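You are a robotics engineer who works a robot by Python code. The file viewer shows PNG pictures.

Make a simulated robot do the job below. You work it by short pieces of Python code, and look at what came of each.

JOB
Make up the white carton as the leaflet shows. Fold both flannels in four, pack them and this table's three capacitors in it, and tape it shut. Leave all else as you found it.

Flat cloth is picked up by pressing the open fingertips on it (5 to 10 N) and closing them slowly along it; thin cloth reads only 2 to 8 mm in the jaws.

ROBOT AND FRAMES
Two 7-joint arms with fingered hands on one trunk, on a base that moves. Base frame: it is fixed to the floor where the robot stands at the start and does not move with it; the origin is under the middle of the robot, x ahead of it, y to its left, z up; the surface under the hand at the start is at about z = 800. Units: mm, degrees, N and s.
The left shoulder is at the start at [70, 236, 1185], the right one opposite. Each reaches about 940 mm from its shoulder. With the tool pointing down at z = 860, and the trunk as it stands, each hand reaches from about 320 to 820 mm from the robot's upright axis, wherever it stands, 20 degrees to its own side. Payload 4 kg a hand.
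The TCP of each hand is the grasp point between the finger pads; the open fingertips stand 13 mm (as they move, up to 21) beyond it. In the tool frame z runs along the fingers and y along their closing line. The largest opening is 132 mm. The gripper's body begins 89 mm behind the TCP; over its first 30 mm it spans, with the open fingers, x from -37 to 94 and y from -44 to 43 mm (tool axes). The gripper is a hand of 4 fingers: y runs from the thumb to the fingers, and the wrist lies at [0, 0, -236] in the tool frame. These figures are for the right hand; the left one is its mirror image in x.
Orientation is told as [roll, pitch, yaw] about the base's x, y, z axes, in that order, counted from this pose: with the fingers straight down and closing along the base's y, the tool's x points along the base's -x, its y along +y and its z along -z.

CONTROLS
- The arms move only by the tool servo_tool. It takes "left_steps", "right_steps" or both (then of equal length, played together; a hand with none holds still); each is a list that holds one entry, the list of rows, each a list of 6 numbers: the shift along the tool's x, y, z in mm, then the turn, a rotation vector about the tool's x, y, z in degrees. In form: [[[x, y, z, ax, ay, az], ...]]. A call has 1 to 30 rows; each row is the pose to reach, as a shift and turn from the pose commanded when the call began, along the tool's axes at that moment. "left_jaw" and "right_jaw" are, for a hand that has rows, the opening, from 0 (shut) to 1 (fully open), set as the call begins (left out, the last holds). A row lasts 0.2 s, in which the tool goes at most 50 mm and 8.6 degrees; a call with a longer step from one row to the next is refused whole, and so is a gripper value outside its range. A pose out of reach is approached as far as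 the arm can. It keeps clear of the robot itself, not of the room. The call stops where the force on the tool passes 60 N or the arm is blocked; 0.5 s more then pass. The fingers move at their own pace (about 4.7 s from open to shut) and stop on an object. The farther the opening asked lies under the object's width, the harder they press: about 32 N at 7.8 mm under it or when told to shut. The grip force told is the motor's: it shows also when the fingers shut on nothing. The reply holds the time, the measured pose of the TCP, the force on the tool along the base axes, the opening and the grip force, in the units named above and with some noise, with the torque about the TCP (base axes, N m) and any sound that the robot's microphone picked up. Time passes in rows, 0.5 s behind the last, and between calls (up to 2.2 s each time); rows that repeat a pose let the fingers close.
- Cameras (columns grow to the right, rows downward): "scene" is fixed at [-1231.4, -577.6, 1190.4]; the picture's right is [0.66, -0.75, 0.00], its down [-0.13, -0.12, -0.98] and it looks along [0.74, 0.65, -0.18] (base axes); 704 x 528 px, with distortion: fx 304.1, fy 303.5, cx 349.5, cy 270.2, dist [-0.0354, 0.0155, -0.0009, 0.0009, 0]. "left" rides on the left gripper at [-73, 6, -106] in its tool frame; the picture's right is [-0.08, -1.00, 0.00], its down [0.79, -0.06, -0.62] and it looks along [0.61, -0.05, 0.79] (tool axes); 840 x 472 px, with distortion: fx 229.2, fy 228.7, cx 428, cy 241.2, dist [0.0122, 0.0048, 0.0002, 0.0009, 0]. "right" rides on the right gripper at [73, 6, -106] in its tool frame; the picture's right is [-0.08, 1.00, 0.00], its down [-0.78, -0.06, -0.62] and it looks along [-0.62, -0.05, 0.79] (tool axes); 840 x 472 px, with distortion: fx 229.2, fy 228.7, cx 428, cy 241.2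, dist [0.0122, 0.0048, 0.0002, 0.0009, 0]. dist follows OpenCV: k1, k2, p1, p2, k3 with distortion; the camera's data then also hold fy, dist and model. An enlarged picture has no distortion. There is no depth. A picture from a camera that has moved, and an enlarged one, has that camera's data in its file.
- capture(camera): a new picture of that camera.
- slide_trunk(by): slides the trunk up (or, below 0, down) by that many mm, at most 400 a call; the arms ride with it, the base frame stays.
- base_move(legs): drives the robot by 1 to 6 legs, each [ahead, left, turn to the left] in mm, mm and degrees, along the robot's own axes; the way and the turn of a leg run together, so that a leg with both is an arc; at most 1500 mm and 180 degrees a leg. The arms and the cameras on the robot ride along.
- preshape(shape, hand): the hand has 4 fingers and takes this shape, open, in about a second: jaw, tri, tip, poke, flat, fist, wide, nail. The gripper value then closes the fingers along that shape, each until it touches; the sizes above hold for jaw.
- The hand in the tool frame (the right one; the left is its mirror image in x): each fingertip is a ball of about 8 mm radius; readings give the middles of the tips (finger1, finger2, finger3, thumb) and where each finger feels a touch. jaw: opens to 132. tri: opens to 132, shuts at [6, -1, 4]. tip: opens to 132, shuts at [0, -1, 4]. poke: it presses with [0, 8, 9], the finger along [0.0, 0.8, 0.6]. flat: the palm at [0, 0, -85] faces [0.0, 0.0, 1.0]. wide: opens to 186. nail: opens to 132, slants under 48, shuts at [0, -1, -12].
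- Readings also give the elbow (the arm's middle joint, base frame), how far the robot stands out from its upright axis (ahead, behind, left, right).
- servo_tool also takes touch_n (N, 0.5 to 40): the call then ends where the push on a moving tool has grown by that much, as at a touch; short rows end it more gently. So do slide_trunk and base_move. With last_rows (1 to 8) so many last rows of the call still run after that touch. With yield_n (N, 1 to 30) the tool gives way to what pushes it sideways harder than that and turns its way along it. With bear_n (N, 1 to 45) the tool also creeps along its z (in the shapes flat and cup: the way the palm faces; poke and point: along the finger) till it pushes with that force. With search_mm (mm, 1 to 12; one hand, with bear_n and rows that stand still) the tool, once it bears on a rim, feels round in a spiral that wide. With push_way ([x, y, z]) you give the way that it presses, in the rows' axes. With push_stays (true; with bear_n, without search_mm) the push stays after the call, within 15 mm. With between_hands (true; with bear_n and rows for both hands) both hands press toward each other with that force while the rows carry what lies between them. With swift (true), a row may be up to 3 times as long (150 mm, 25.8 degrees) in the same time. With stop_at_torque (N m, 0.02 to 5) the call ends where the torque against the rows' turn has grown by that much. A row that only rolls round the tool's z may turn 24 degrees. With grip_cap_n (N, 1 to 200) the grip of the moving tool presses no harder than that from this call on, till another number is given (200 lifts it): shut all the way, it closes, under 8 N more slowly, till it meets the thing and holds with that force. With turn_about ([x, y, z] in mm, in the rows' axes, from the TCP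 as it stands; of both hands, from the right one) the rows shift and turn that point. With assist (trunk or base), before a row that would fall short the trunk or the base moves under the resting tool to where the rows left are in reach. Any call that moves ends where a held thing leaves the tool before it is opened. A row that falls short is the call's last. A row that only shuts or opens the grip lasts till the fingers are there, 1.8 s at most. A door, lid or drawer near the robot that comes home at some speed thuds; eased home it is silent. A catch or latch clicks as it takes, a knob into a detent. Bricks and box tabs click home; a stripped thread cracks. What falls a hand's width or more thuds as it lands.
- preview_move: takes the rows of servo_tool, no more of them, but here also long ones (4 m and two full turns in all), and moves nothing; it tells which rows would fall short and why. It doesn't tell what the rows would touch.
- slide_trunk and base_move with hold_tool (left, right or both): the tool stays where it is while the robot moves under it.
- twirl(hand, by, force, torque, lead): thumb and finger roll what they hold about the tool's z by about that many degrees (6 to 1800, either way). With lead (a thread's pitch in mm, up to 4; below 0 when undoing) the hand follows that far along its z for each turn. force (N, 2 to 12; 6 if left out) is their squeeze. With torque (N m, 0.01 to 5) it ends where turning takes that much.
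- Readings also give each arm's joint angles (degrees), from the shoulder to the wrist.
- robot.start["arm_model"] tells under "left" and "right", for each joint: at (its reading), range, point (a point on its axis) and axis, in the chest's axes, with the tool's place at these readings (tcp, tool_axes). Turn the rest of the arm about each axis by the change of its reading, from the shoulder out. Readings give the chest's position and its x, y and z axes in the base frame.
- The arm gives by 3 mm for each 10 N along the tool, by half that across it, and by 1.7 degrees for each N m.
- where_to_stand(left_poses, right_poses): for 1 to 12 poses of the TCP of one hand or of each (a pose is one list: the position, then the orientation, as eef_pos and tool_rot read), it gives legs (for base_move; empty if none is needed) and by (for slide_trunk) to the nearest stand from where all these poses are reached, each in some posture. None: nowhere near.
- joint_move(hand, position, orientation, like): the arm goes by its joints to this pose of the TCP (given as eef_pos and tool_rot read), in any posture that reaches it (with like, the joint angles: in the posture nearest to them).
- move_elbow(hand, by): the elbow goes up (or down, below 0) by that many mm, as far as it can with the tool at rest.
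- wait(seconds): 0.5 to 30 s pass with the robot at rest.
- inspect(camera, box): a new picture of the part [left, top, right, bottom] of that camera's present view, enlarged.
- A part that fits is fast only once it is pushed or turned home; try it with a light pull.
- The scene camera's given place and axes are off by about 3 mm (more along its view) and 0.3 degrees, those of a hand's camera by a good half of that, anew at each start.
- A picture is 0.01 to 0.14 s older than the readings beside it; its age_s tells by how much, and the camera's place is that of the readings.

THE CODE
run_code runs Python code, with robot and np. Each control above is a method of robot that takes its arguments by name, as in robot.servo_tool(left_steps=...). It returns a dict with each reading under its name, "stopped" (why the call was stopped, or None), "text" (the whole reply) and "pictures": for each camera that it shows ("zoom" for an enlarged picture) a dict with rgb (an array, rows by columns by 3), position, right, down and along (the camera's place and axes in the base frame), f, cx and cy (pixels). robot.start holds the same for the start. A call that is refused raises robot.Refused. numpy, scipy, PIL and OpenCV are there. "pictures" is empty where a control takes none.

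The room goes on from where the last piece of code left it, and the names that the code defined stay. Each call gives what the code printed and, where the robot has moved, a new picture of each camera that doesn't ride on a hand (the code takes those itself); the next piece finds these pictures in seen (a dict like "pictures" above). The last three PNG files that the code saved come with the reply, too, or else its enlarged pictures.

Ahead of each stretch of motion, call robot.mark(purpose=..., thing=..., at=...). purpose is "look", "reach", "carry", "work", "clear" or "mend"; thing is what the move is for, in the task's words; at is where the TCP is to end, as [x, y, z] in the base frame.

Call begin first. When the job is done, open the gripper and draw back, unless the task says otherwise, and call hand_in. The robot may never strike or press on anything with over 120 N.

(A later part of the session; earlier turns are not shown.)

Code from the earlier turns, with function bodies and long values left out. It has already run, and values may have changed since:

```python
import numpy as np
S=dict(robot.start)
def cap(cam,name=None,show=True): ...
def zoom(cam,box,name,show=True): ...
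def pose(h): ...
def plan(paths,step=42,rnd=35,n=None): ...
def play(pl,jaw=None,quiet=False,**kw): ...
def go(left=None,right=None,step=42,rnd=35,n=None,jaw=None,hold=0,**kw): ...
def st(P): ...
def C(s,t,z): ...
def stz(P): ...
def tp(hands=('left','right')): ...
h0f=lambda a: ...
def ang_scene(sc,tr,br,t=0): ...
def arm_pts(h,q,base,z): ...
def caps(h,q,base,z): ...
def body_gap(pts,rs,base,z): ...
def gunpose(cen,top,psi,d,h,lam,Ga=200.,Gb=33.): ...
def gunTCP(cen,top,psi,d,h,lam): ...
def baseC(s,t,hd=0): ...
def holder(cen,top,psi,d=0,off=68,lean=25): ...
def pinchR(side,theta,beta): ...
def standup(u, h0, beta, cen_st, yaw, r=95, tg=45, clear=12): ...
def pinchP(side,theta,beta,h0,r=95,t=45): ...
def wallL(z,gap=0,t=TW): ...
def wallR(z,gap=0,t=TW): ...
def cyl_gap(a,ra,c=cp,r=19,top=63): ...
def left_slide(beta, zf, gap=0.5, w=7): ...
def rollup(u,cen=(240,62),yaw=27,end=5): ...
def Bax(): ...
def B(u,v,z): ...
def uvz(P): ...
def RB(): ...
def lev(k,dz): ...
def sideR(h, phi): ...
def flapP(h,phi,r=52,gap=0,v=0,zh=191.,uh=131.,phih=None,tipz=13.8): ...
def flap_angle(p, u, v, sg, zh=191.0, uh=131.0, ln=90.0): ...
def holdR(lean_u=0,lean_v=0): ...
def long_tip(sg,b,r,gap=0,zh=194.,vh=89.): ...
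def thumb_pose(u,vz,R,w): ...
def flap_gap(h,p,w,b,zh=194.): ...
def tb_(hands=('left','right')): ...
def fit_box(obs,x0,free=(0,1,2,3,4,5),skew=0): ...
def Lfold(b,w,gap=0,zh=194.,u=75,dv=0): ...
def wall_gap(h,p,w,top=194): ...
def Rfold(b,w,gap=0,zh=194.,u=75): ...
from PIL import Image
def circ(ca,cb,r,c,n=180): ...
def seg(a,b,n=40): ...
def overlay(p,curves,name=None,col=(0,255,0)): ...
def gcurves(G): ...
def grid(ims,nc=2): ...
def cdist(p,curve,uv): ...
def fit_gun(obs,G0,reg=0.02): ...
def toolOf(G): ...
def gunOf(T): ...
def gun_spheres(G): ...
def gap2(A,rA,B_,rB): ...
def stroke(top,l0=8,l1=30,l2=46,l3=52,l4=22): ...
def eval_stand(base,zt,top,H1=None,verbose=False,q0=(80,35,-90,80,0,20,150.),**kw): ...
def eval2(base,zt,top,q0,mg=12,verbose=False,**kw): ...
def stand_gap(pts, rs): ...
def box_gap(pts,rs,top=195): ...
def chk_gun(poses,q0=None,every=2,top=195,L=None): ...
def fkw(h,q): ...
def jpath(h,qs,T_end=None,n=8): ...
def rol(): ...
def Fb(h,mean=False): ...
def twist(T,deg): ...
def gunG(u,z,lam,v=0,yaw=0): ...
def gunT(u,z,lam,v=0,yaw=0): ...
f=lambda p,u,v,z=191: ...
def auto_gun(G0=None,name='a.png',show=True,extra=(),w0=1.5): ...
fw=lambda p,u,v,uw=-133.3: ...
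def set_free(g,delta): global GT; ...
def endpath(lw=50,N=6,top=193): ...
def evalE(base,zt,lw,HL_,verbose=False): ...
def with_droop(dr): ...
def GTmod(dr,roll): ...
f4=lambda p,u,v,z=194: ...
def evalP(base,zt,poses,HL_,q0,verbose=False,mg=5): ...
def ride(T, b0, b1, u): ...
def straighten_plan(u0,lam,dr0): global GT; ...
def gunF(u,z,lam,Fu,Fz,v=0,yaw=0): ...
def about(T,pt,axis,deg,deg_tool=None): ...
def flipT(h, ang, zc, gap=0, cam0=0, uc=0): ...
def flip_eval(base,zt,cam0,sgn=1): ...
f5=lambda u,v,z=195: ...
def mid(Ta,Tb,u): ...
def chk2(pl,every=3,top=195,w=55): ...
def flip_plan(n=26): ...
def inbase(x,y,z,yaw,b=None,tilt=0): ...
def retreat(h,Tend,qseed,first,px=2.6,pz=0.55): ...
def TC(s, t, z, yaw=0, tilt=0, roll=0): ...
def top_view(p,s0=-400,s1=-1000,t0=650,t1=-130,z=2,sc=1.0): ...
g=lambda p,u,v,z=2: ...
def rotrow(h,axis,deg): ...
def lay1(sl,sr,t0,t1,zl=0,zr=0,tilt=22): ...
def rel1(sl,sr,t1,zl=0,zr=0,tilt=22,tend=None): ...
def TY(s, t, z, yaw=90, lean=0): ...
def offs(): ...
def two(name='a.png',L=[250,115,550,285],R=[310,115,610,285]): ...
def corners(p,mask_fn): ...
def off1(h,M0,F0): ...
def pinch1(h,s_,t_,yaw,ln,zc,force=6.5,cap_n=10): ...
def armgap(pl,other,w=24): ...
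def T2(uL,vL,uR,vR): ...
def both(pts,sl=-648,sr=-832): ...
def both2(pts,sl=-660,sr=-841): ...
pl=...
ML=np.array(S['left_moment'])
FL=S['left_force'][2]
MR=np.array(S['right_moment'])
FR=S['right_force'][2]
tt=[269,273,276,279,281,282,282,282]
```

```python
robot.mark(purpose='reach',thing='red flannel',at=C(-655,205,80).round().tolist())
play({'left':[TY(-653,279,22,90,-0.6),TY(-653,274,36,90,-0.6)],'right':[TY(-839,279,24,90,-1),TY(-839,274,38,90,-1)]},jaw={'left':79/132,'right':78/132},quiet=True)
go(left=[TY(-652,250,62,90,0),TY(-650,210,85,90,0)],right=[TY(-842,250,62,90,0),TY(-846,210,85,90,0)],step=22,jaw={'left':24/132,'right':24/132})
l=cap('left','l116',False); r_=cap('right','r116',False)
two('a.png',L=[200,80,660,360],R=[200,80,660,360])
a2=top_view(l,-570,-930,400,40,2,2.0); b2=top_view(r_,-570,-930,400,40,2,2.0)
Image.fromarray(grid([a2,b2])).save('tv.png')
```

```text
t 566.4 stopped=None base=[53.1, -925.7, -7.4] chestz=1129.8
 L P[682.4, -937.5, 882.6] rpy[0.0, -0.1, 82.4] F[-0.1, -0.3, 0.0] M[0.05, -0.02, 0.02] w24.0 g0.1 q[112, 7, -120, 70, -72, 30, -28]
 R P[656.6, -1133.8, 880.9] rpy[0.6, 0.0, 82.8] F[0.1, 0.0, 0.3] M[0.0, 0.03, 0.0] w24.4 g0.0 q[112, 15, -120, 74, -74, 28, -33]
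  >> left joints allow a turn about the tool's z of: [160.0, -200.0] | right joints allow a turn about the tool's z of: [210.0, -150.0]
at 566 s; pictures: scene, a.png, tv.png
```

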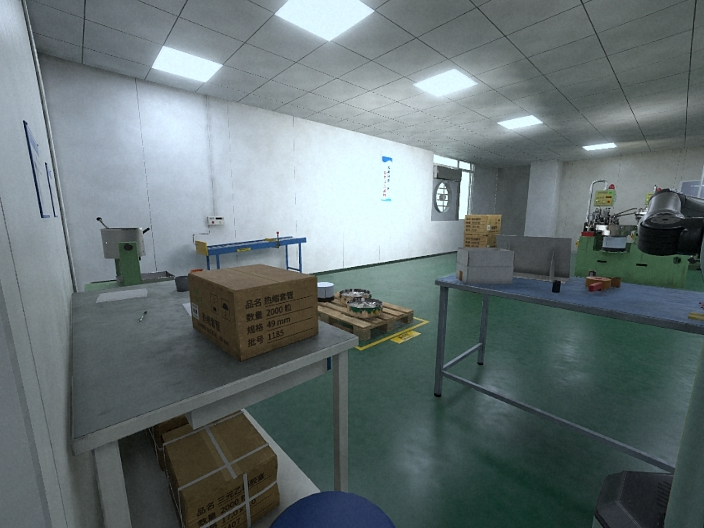

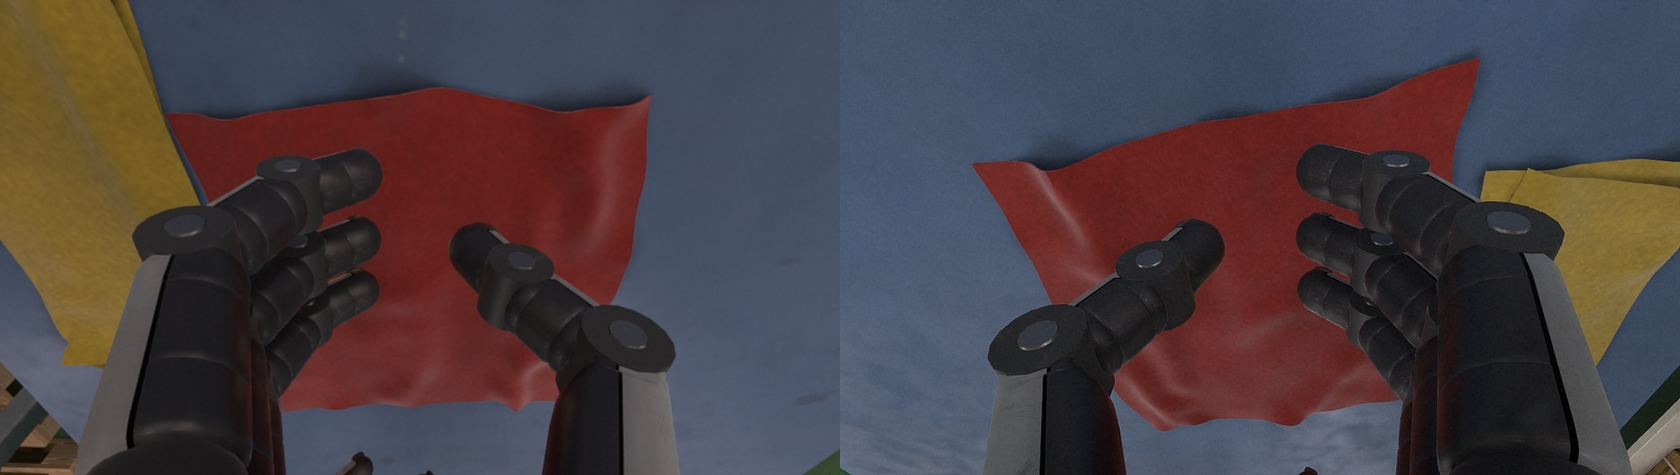

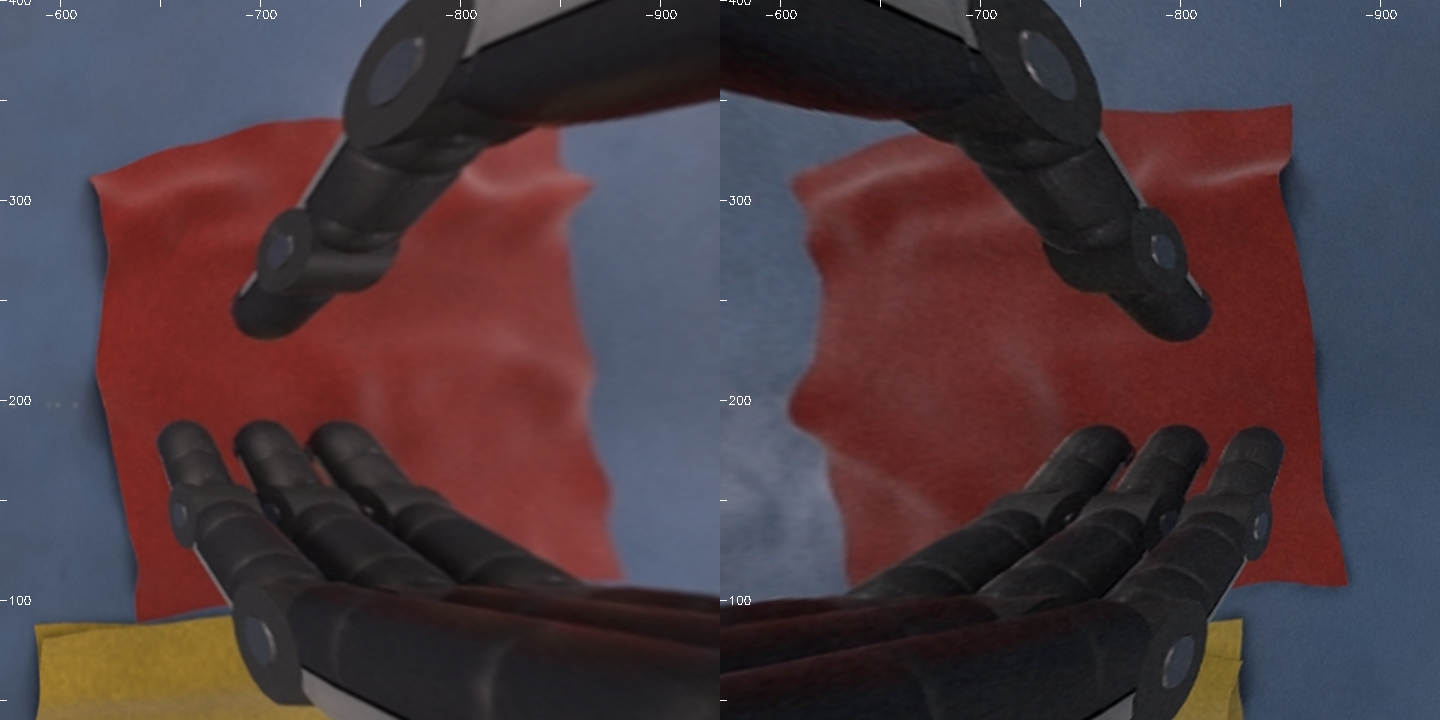

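```python
a=zoom('left',[500,110,590,200],'a',False); b_=zoom('left',[270,120,360,200],'b',False)
c=zoom('right',[340,290,420,350],'c',False); d=zoom('right',[260,150,360,230],'d',False)
Image.fromarray(np.vstack([grid([a['rgb'],b_['rgb']]),grid([c['rgb'],d['rgb']])])).save('a.png')
```

```text
at 566 s; pictures: a.png
```

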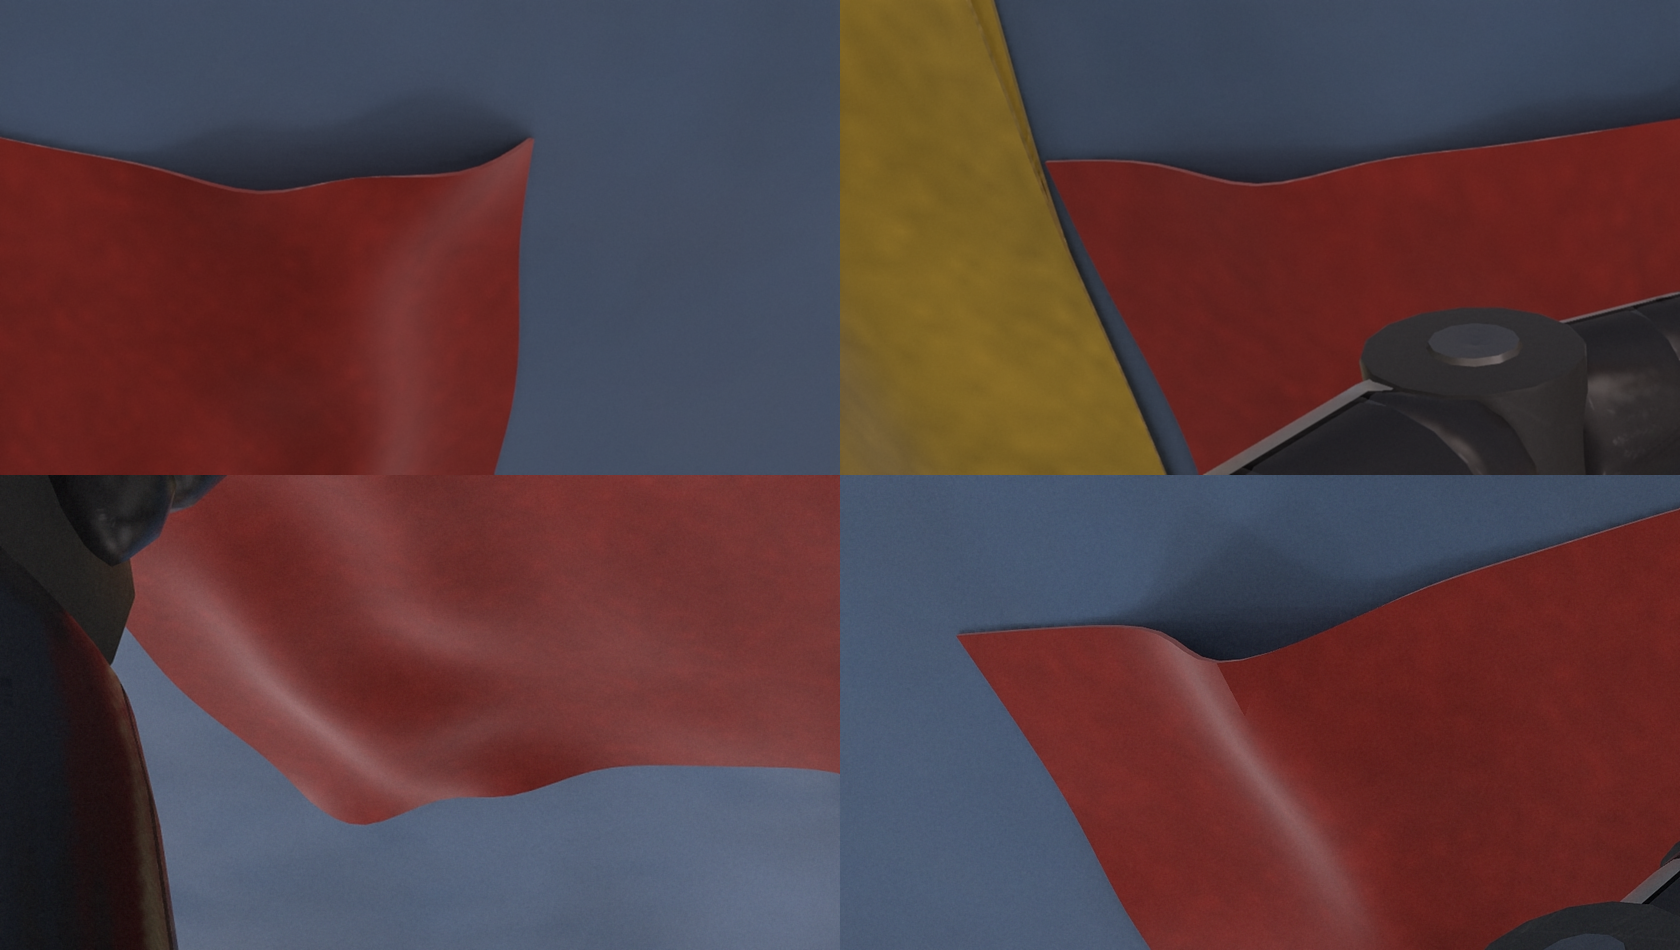

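```python
robot.mark(purpose='reach',thing='red flannel',at=C(-651,215,15).round().tolist())
PL=(-651,215); PR=(-839,229)
pl=plan({'left':[TY(*PL,24,94,-0.6)],'right':[TY(*PR,26,94,-1)]},step=25)
play(pl,quiet=True)
ML=np.array(S['left_moment']); FL=S['left_force'][2]; MR=np.array(S['right_moment']); FR=S['right_force'][2]
play({'left':[TY(*PL,z_,94,-0.6) for z_ in(17,14.5,14.5,14.5)],'right':[TY(*PR,z_,94,-1) for z_ in(19,16.5,16.5,16.5)]},bear_n=6)
tp(); print(off1('left',ML,FL),off1('right',MR,FR))
two('a.png',L=[200,80,660,360],R=[200,80,660,360])
```

```text
t 568.9 stopped=None base=[53.1, -925.7, -7.4] chestz=1129.8
 L P[687.2, -939.2, 813.2] rpy[0.4, 0.1, 86.6] F[-0.8, -0.5, 8.4] M[0.15, -0.07, 0.03] w23.2 g0.1 q[105, 6, -121, 66, -69, 25, -25]
 R P[676.2, -1128.5, 815.1] rpy[1.3, 0.1, 86.5] F[0.1, -0.3, 7.8] M[0.0, -0.07, -0.02] w24.8 g0.0 q[105, 10, -123, 64, -69, 27, -39]
  >> left_mean force: [-0.39, -0.28, 9.95] | right_mean force: [0.11, -0.29, 9.38] | right_touch: [-, -, -, [0.7, -23.2, 14.8]] | left joints allow a turn about the tool's z of: [160.0, -200.0] | right joints allow a turn about the tool's z of: [220.0, -150.0]
  left [-650.5  213.5   14.7] [[-629.0, 191.8, 9.6], [-651.5, 193.2, 9.0], [-674.7, 194.8, 10.3], [-649.2, 234.4, 10.5]]
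  right [-839.6  226.5   16.6] [[-864.2, 207.9, 12.1], [-842.0, 206.8, 11.7], [-818.0, 205.1, 12.3], [-838.5, 247.8, 12.6]]
(8.870625772684742, -15.186963361211058) (7.888028126335384, 4.590180295428161)
at 569 s; pictures: scene, a.png
```

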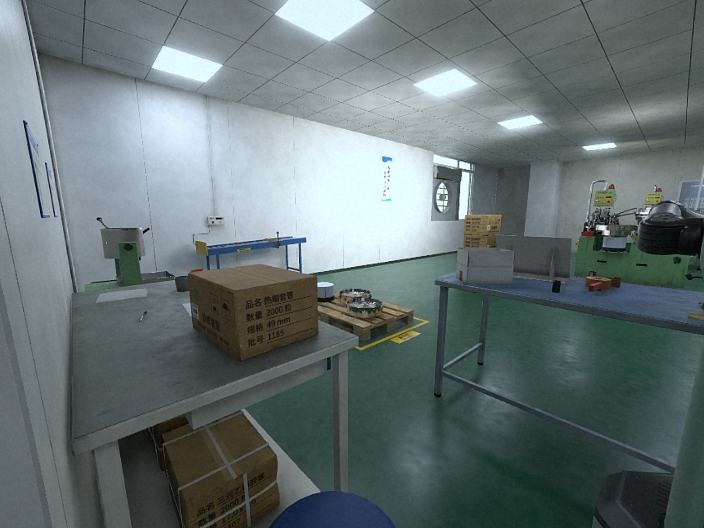

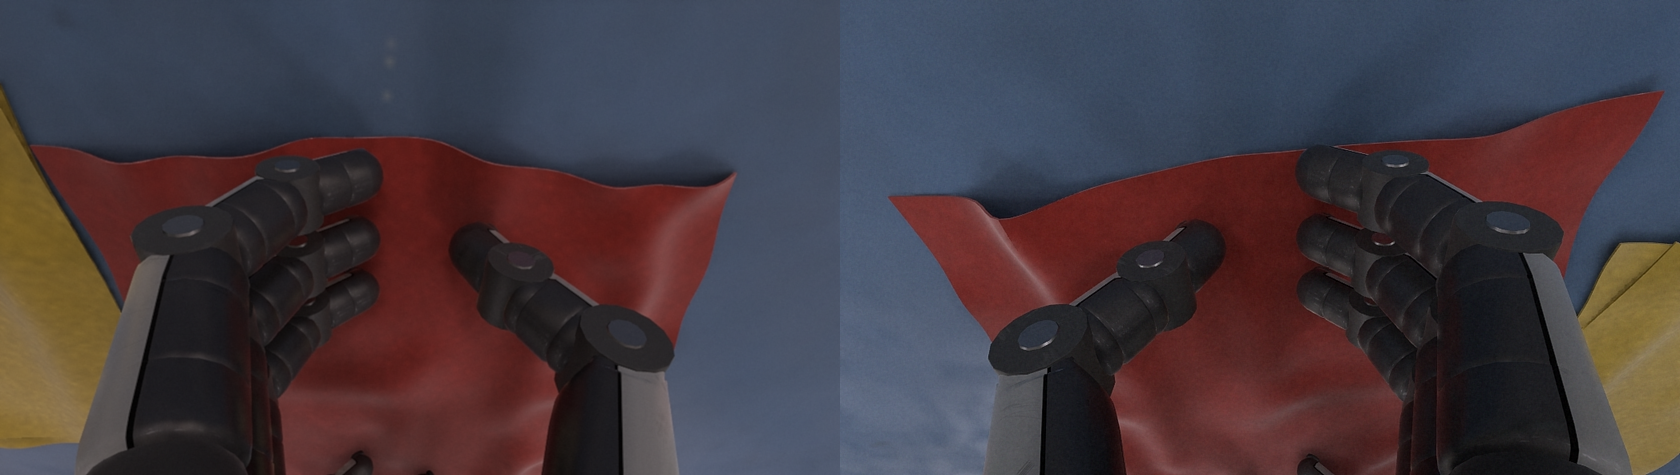

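```python
sl,tl,zl=stz(pose('left')[0]); sr,tr,zr=stz(pose('right')[0])
robot.mark(purpose='work',thing='red flannel',at=C(-655,252,136).round().tolist())
r=play({'left':[TY(sl,tl+0.5,zl-0.3,94,-0.3)]*7,'right':[TY(sr,tr+1,zr-0.3,94,-0.7)]*7},jaw={'left':0,'right':0},bear_n=6,grip_cap_n=10); tp()
go(left=[TY(sl,tl+3,35,94,0)],right=[TY(sr,tr+3,37,94,0)],n=2,quiet=True)
two('a.png',L=[240,80,620,360],R=[240,80,620,360])
```

```text
t 570.8 stopped=None base=[53.1, -925.7, -7.4] chestz=1129.8
 L P[688.0, -939.7, 813.4] rpy[0.4, 0.2, 86.6] F[0.0, -0.1, 7.1] M[0.03, -0.01, 0.02] w0.0 g9.2 q[105, 6, -121, 66, -68, 25, -25]
 R P[678.3, -1129.0, 816.1] rpy[0.7, -0.2, 86.9] F[1.2, -0.4, 7.7] M[0.03, -0.02, 0.0] w0.0 g9.9 q[105, 11, -123, 65, -68, 26, -39]
  >> left_mean force: [0.0, -0.23, 6.55] | right_mean force: [0.81, -0.19, 6.42] | right_touch: [-, -, -, [4.5, -10.1, 15.2]] | left joints allow a turn about the tool's z of: [160.0, -200.0] | right joints allow a turn about the tool's z of: [220.0, -150.0]
  left [-650.9  214.4   14.9] [[-628.3, 211.0, 11.2], [-652.2, 208.1, 8.8], [-673.2, 215.0, 10.3], [-649.8, 225.4, 11.6]]
  right [-839.9  228.6   17.6] [[-862.9, 229.3, 12.8], [-840.7, 221.4, 11.2], [-817.0, 225.7, 11.9], [-839.1, 237.7, 12.4]]
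at 572 s; pictures: scene, a.png
```

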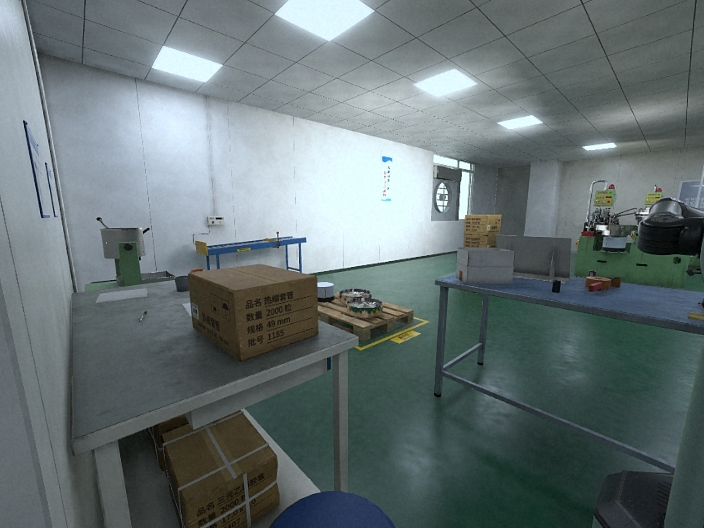

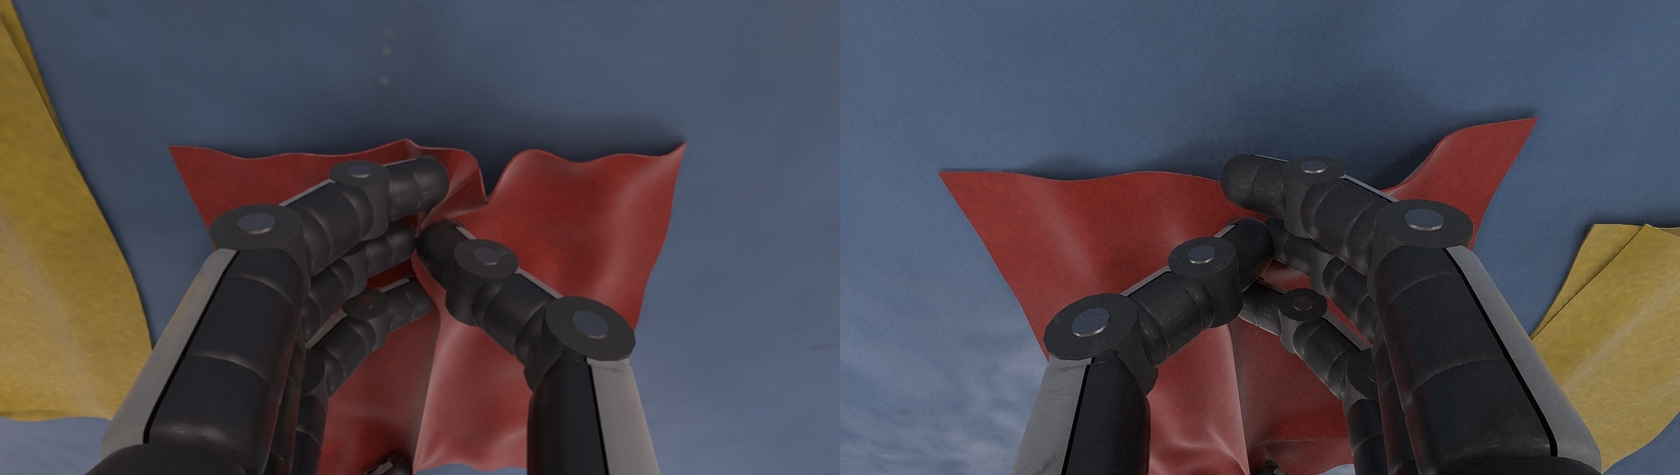

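```python
go(left=[TY(-652,225,80,92,0),TY(-653,252,137,90,0)],right=[TY(-841,236,82,92,0),TY(-843,252,139,90,0)],step=28)
two('a.png',L=[280,60,560,360],R=[300,60,580,360])
```

```text
t 574.3 stopped=None base=[53.1, -925.7, -7.4] chestz=1129.4
 L P[724.6, -946.0, 932.2] rpy[0.0, -0.5, 83.1] F[0.0, -0.2, -0.1] M[0.03, -0.01, 0.02] w0.0 g9.6 q[116, -4, -131, 51, -74, 45, -38]
 R P[700.3, -1134.3, 933.4] rpy[0.2, -0.1, 83.0] F[-0.1, -0.1, 0.2] M[0.03, -0.01, -0.01] w0.0 g3.4 q[116, 5, -129, 56, -75, 41, -42]
  >> left joints allow a turn about the tool's z of: [150.0, -220.0] | right joints allow a turn about the tool's z of: [220.0, -140.0]
at 574 s; pictures: scene, a.png
```

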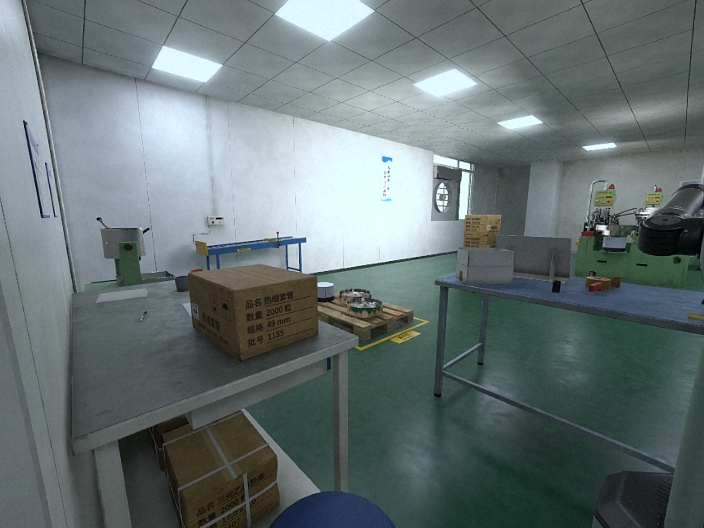

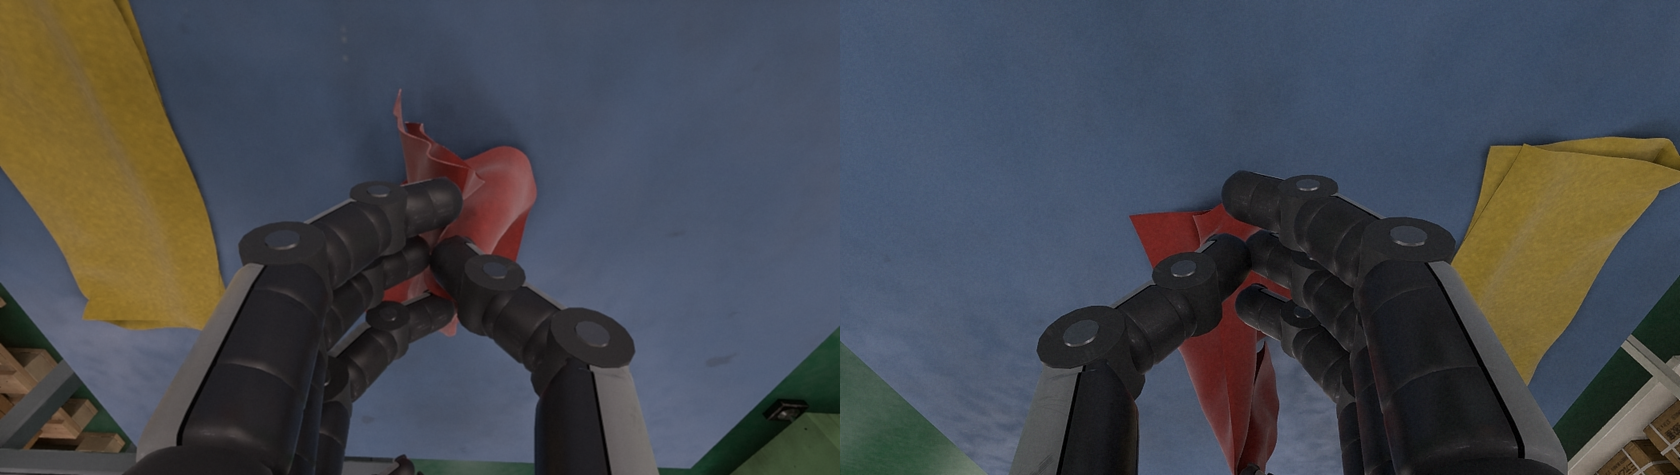

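```python
l=cap('left','l117',False); r_=cap('right','r117',False)
two('a.png',L=[350,100,510,290],R=[360,160,520,370])
a2=top_view(l,-570,-930,400,100,2,2.2); b2=top_view(r_,-570,-930,400,100,2,2.2)
Image.fromarray(grid([a2,b2])).save('tv.png')
```

```text
at 574 s; pictures: a.png, tv.png
```

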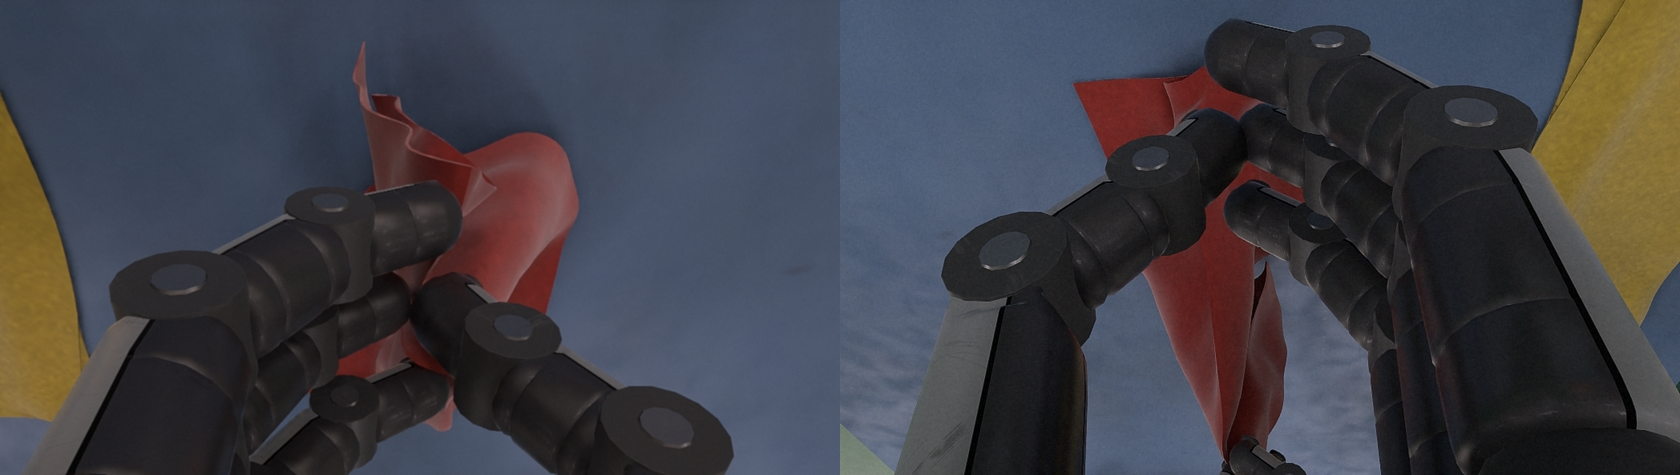

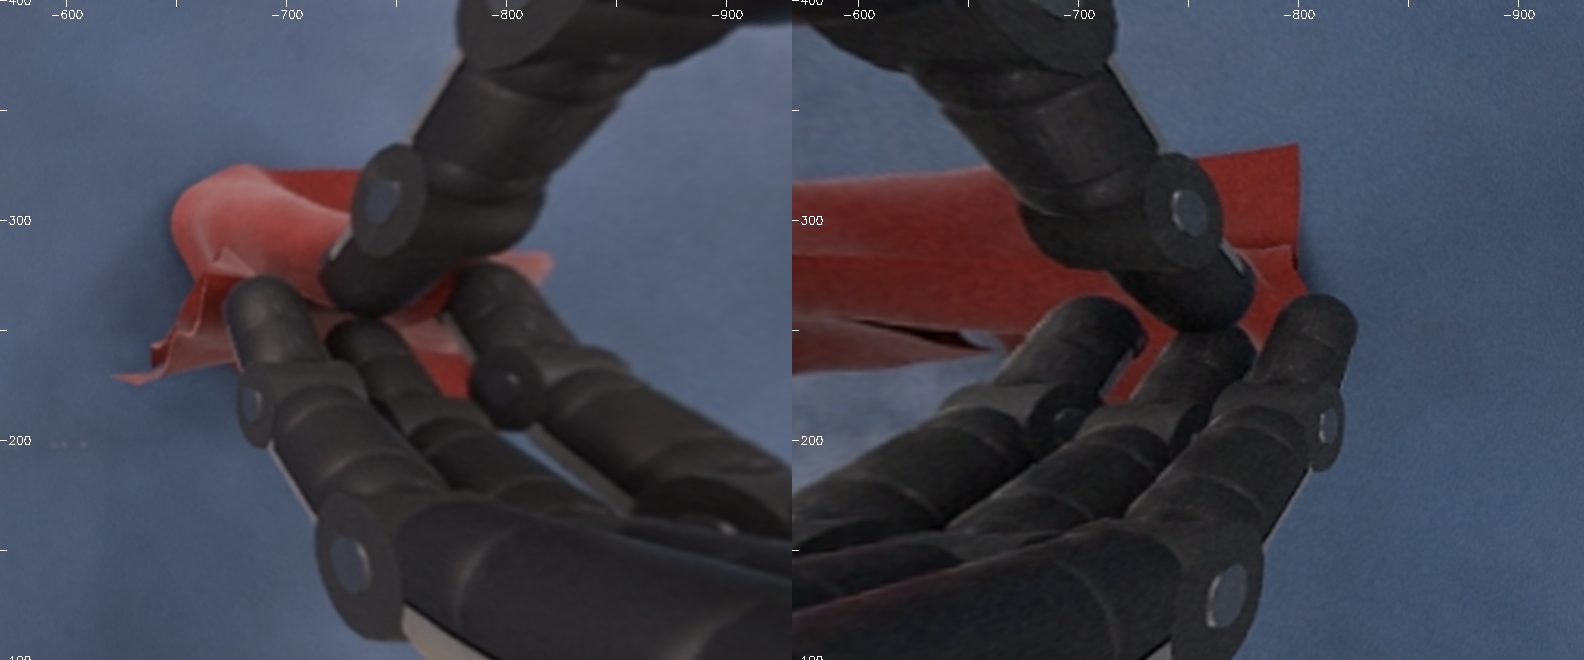

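```python
robot.mark(purpose='mend',thing='red flannel',at=C(-812,250,95).round().tolist())
go(left=[TY(-612,250,92,90,0)],right=[TY(-812,250,95,90,0)],n=6,jaw={'right':60/132},hold=2)
l=cap('left','l118',False); r_=cap('right','r118',False)
two('a.png',L=[330,100,530,330],R=[320,120,560,350])
a2=top_view(l,-550,-910,400,100,2,2.2); b2=top_view(r_,-550,-910,400,100,2,2.2)
Image.fromarray(grid([a2,b2])).save('tv.png')
```

```text
t 576.9 stopped=None base=[53.1, -925.7, -7.4] chestz=1129.4
 L P[728.2, -905.0, 887.9] rpy[0.0, -0.5, 83.1] F[0.0, -0.1, 0.0] M[0.01, -0.01, 0.02] w0.0 g10.5 q[113, 4, -128, 59, -70, 37, -36]
 R P[701.8, -1103.3, 889.6] rpy[0.2, 0.0, 83.0] F[0.0, -0.2, 0.3] M[0.02, 0.0, 0.0] w59.6 g0.0 q[112, 3, -127, 56, -72, 37, -38]
  >> left_mean force: [0.03, -0.16, -0.03] | right_mean force: [-0.02, -0.22, 0.21] | left joints allow a turn about the tool's z of: [150.0, -220.0] | right joints allow a turn about the tool's z of: [220.0, -150.0]
at 577 s; pictures: scene, a.png, tv.png
```

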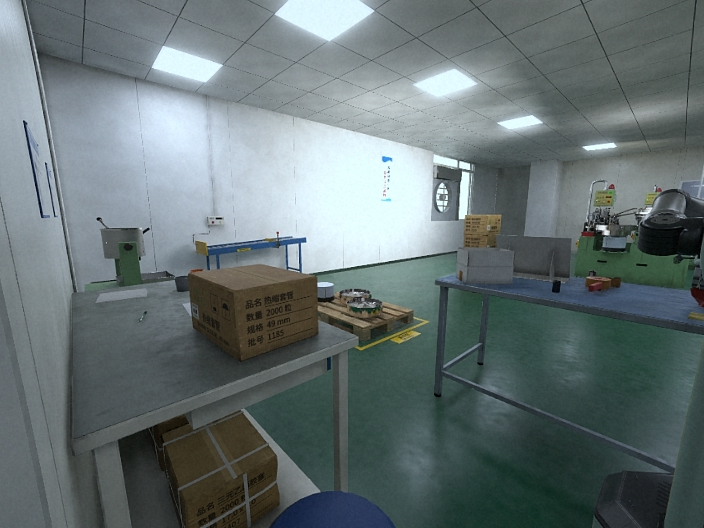

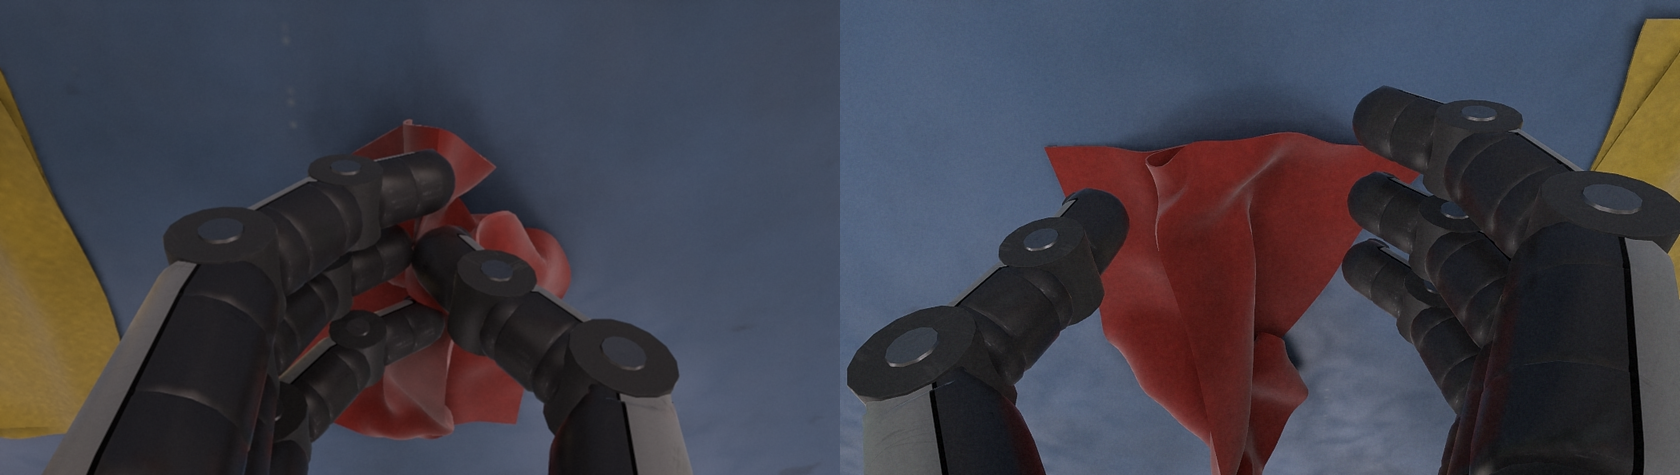

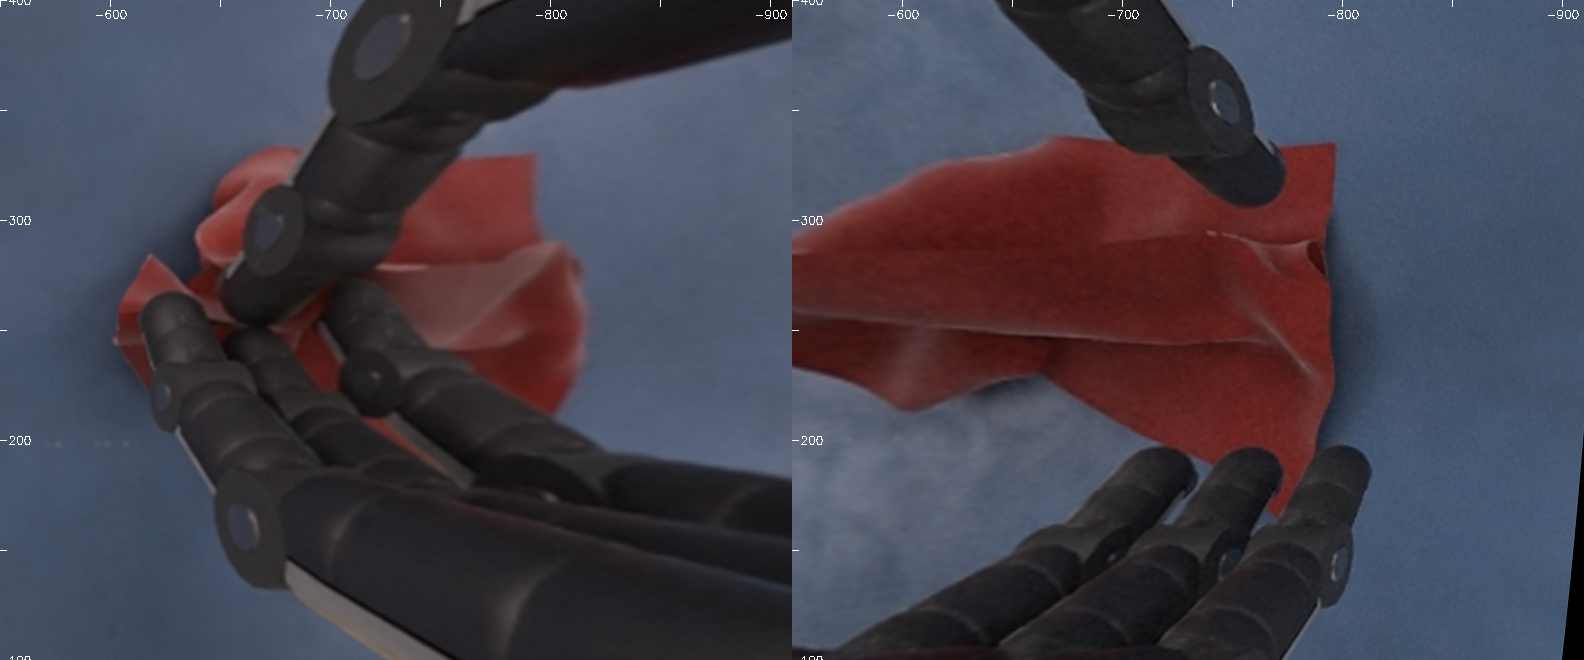

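```python
b_=zoom('right',[370,165,590,290],'b',False); a=zoom('left',[380,270,490,335],'a',False)
Image.fromarray(np.vstack([b_['rgb'],a['rgb']])).resize((1400,1580),Image.LANCZOS).save('a.png'); print(b_['rgb'].shape,a['rgb'].shape)
```

```text
(475, 840, 3) (475, 840, 3)
at 577 s; pictures: a.png
```

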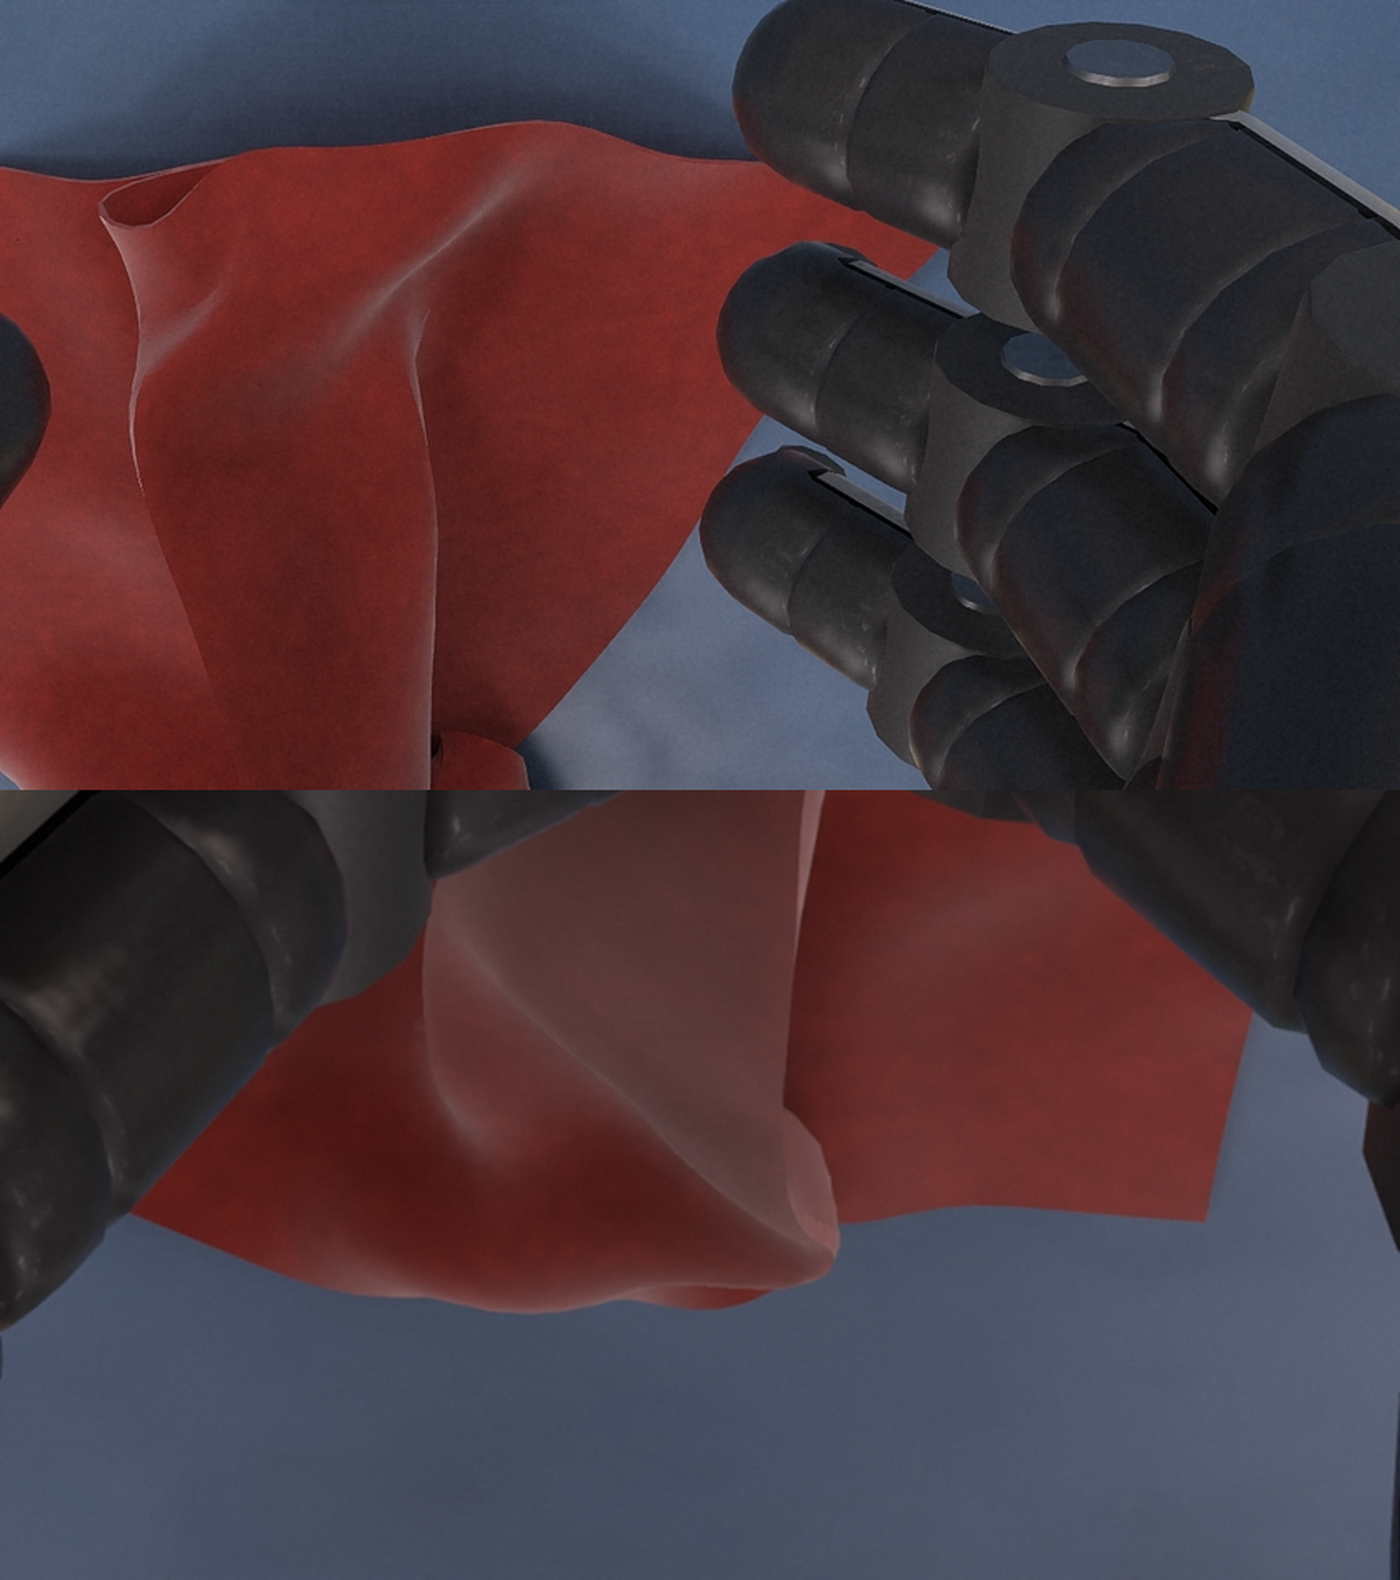

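```python
robot.mark(purpose='mend',thing='red flannel',at=C(-770,272,17).round().tolist())
pl=plan({'right':[TY(-775,270,50,92,-1),TY(-770,272,26,92,-1)]},step=25); print(armgap(pl,'left',42))
play(pl,jaw={'right':42/132},quiet=True)
MR=np.array(S['right_moment']); FR=S['right_force'][2]
play({'right':[TY(-770,272,z_,92,-1) for z_ in(20.5,18,18)]},bear_n=4); print(off1('right',MR,FR)); tp(['right'])
two('a.png',L=[330,200,530,360],R=[280,120,620,350])
```

```text
([68, 57, 48, 47, 50], [101, -11, -140, 35, -65, 49, -40], 0)
t 580.0 stopped=None base=[53.1, -925.7, -7.4] chestz=1129.4
 R P[729.1, -1065.6, 816.3] rpy[1.0, 0.3, 84.6] F[-0.8, -0.9, 8.1] M[-0.06, -0.06, -0.02] w41.6 g0.0 q[101, -10, -137, 36, -67, 45, -41]
  >> right_touch: [-, -, -, [-0.1, -32.9, 13.9]] | right joints allow a turn about the tool's z of: [230.0, -140.0]
(11.295998053288184, 10.521895734273922)
  right [-770.6  271.    17.8] [[-794.9, 242.9, 13.1], [-771.3, 241.4, 13.0], [-748.3, 241.4, 13.5], [-769.6, 300.5, 14.6]]
at 580 s; pictures: scene, a.png
```

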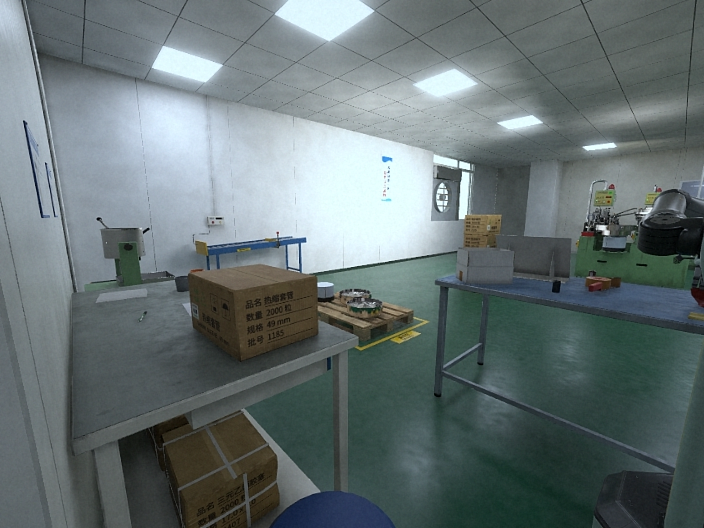

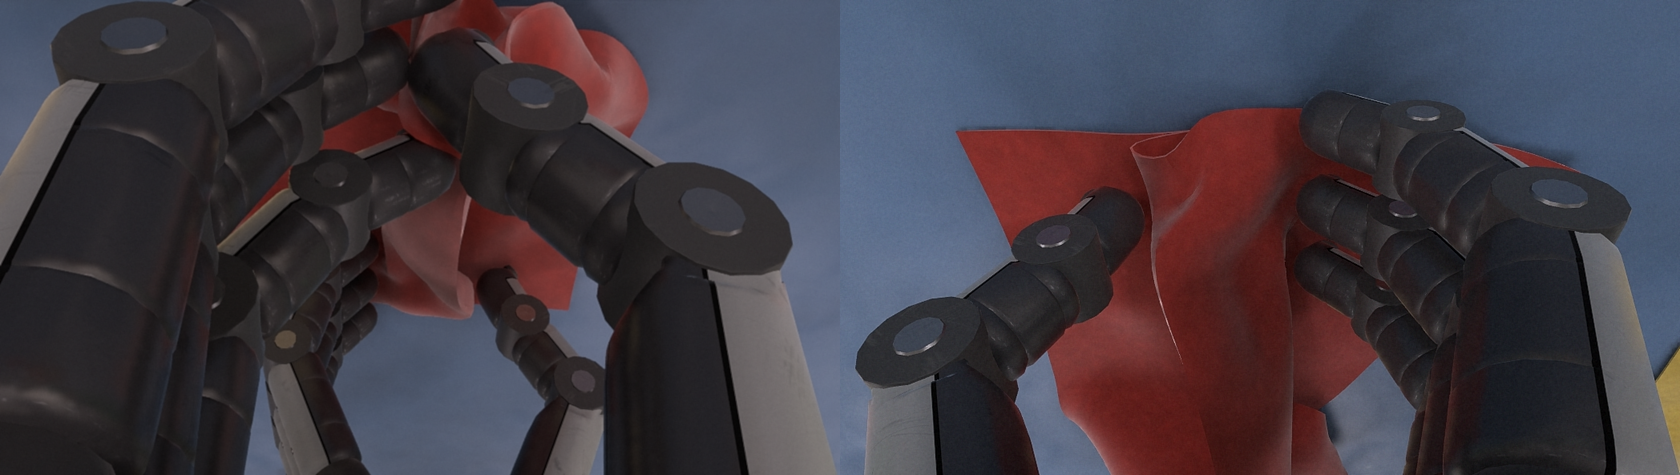

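```python
play({'right':[TY(-770,t_,17.5,92,-0.8) for t_ in(271,271,271,271,271,271,271,271,271,271,271,271)]},jaw={'right':114/132},bear_n=4); print(off1('right',MR,FR)); tp(['right'])
r_=cap('right','r119',False)
two('a.png',L=[330,200,530,360],R=[220,90,700,350])
Image.fromarray(top_view(r_,-550,-910,420,60,2,2.2)).save('tv.png')
```

```text
t 582.9 stopped=None base=[53.1, -925.7, -7.4] chestz=1129.3
 R P[730.1, -1065.1, 815.8] rpy[0.5, -0.2, 84.8] F[-0.4, 0.6, 3.9] M[0.0, -0.21, 0.02] w107.6 g1.5 q[101, -9, -135, 38, -67, 43, -41]
  >> left_mean force: [-0.03, -0.26, -0.11] | right_mean force: [0.16, 0.14, 3.99] | right joints allow a turn about the tool's z of: [230.0, -140.0]
(64.37869133558495, 2.5086065257812695)
  right [-769.9  271.9   17.3] [[-795.4, 209.3, 11.2], [-772.5, 211.9, 12.0], [-749.3, 211.3, 11.6], [-767.1, 333.1, 12.8]]
at 583 s; pictures: scene, a.png, tv.png
```

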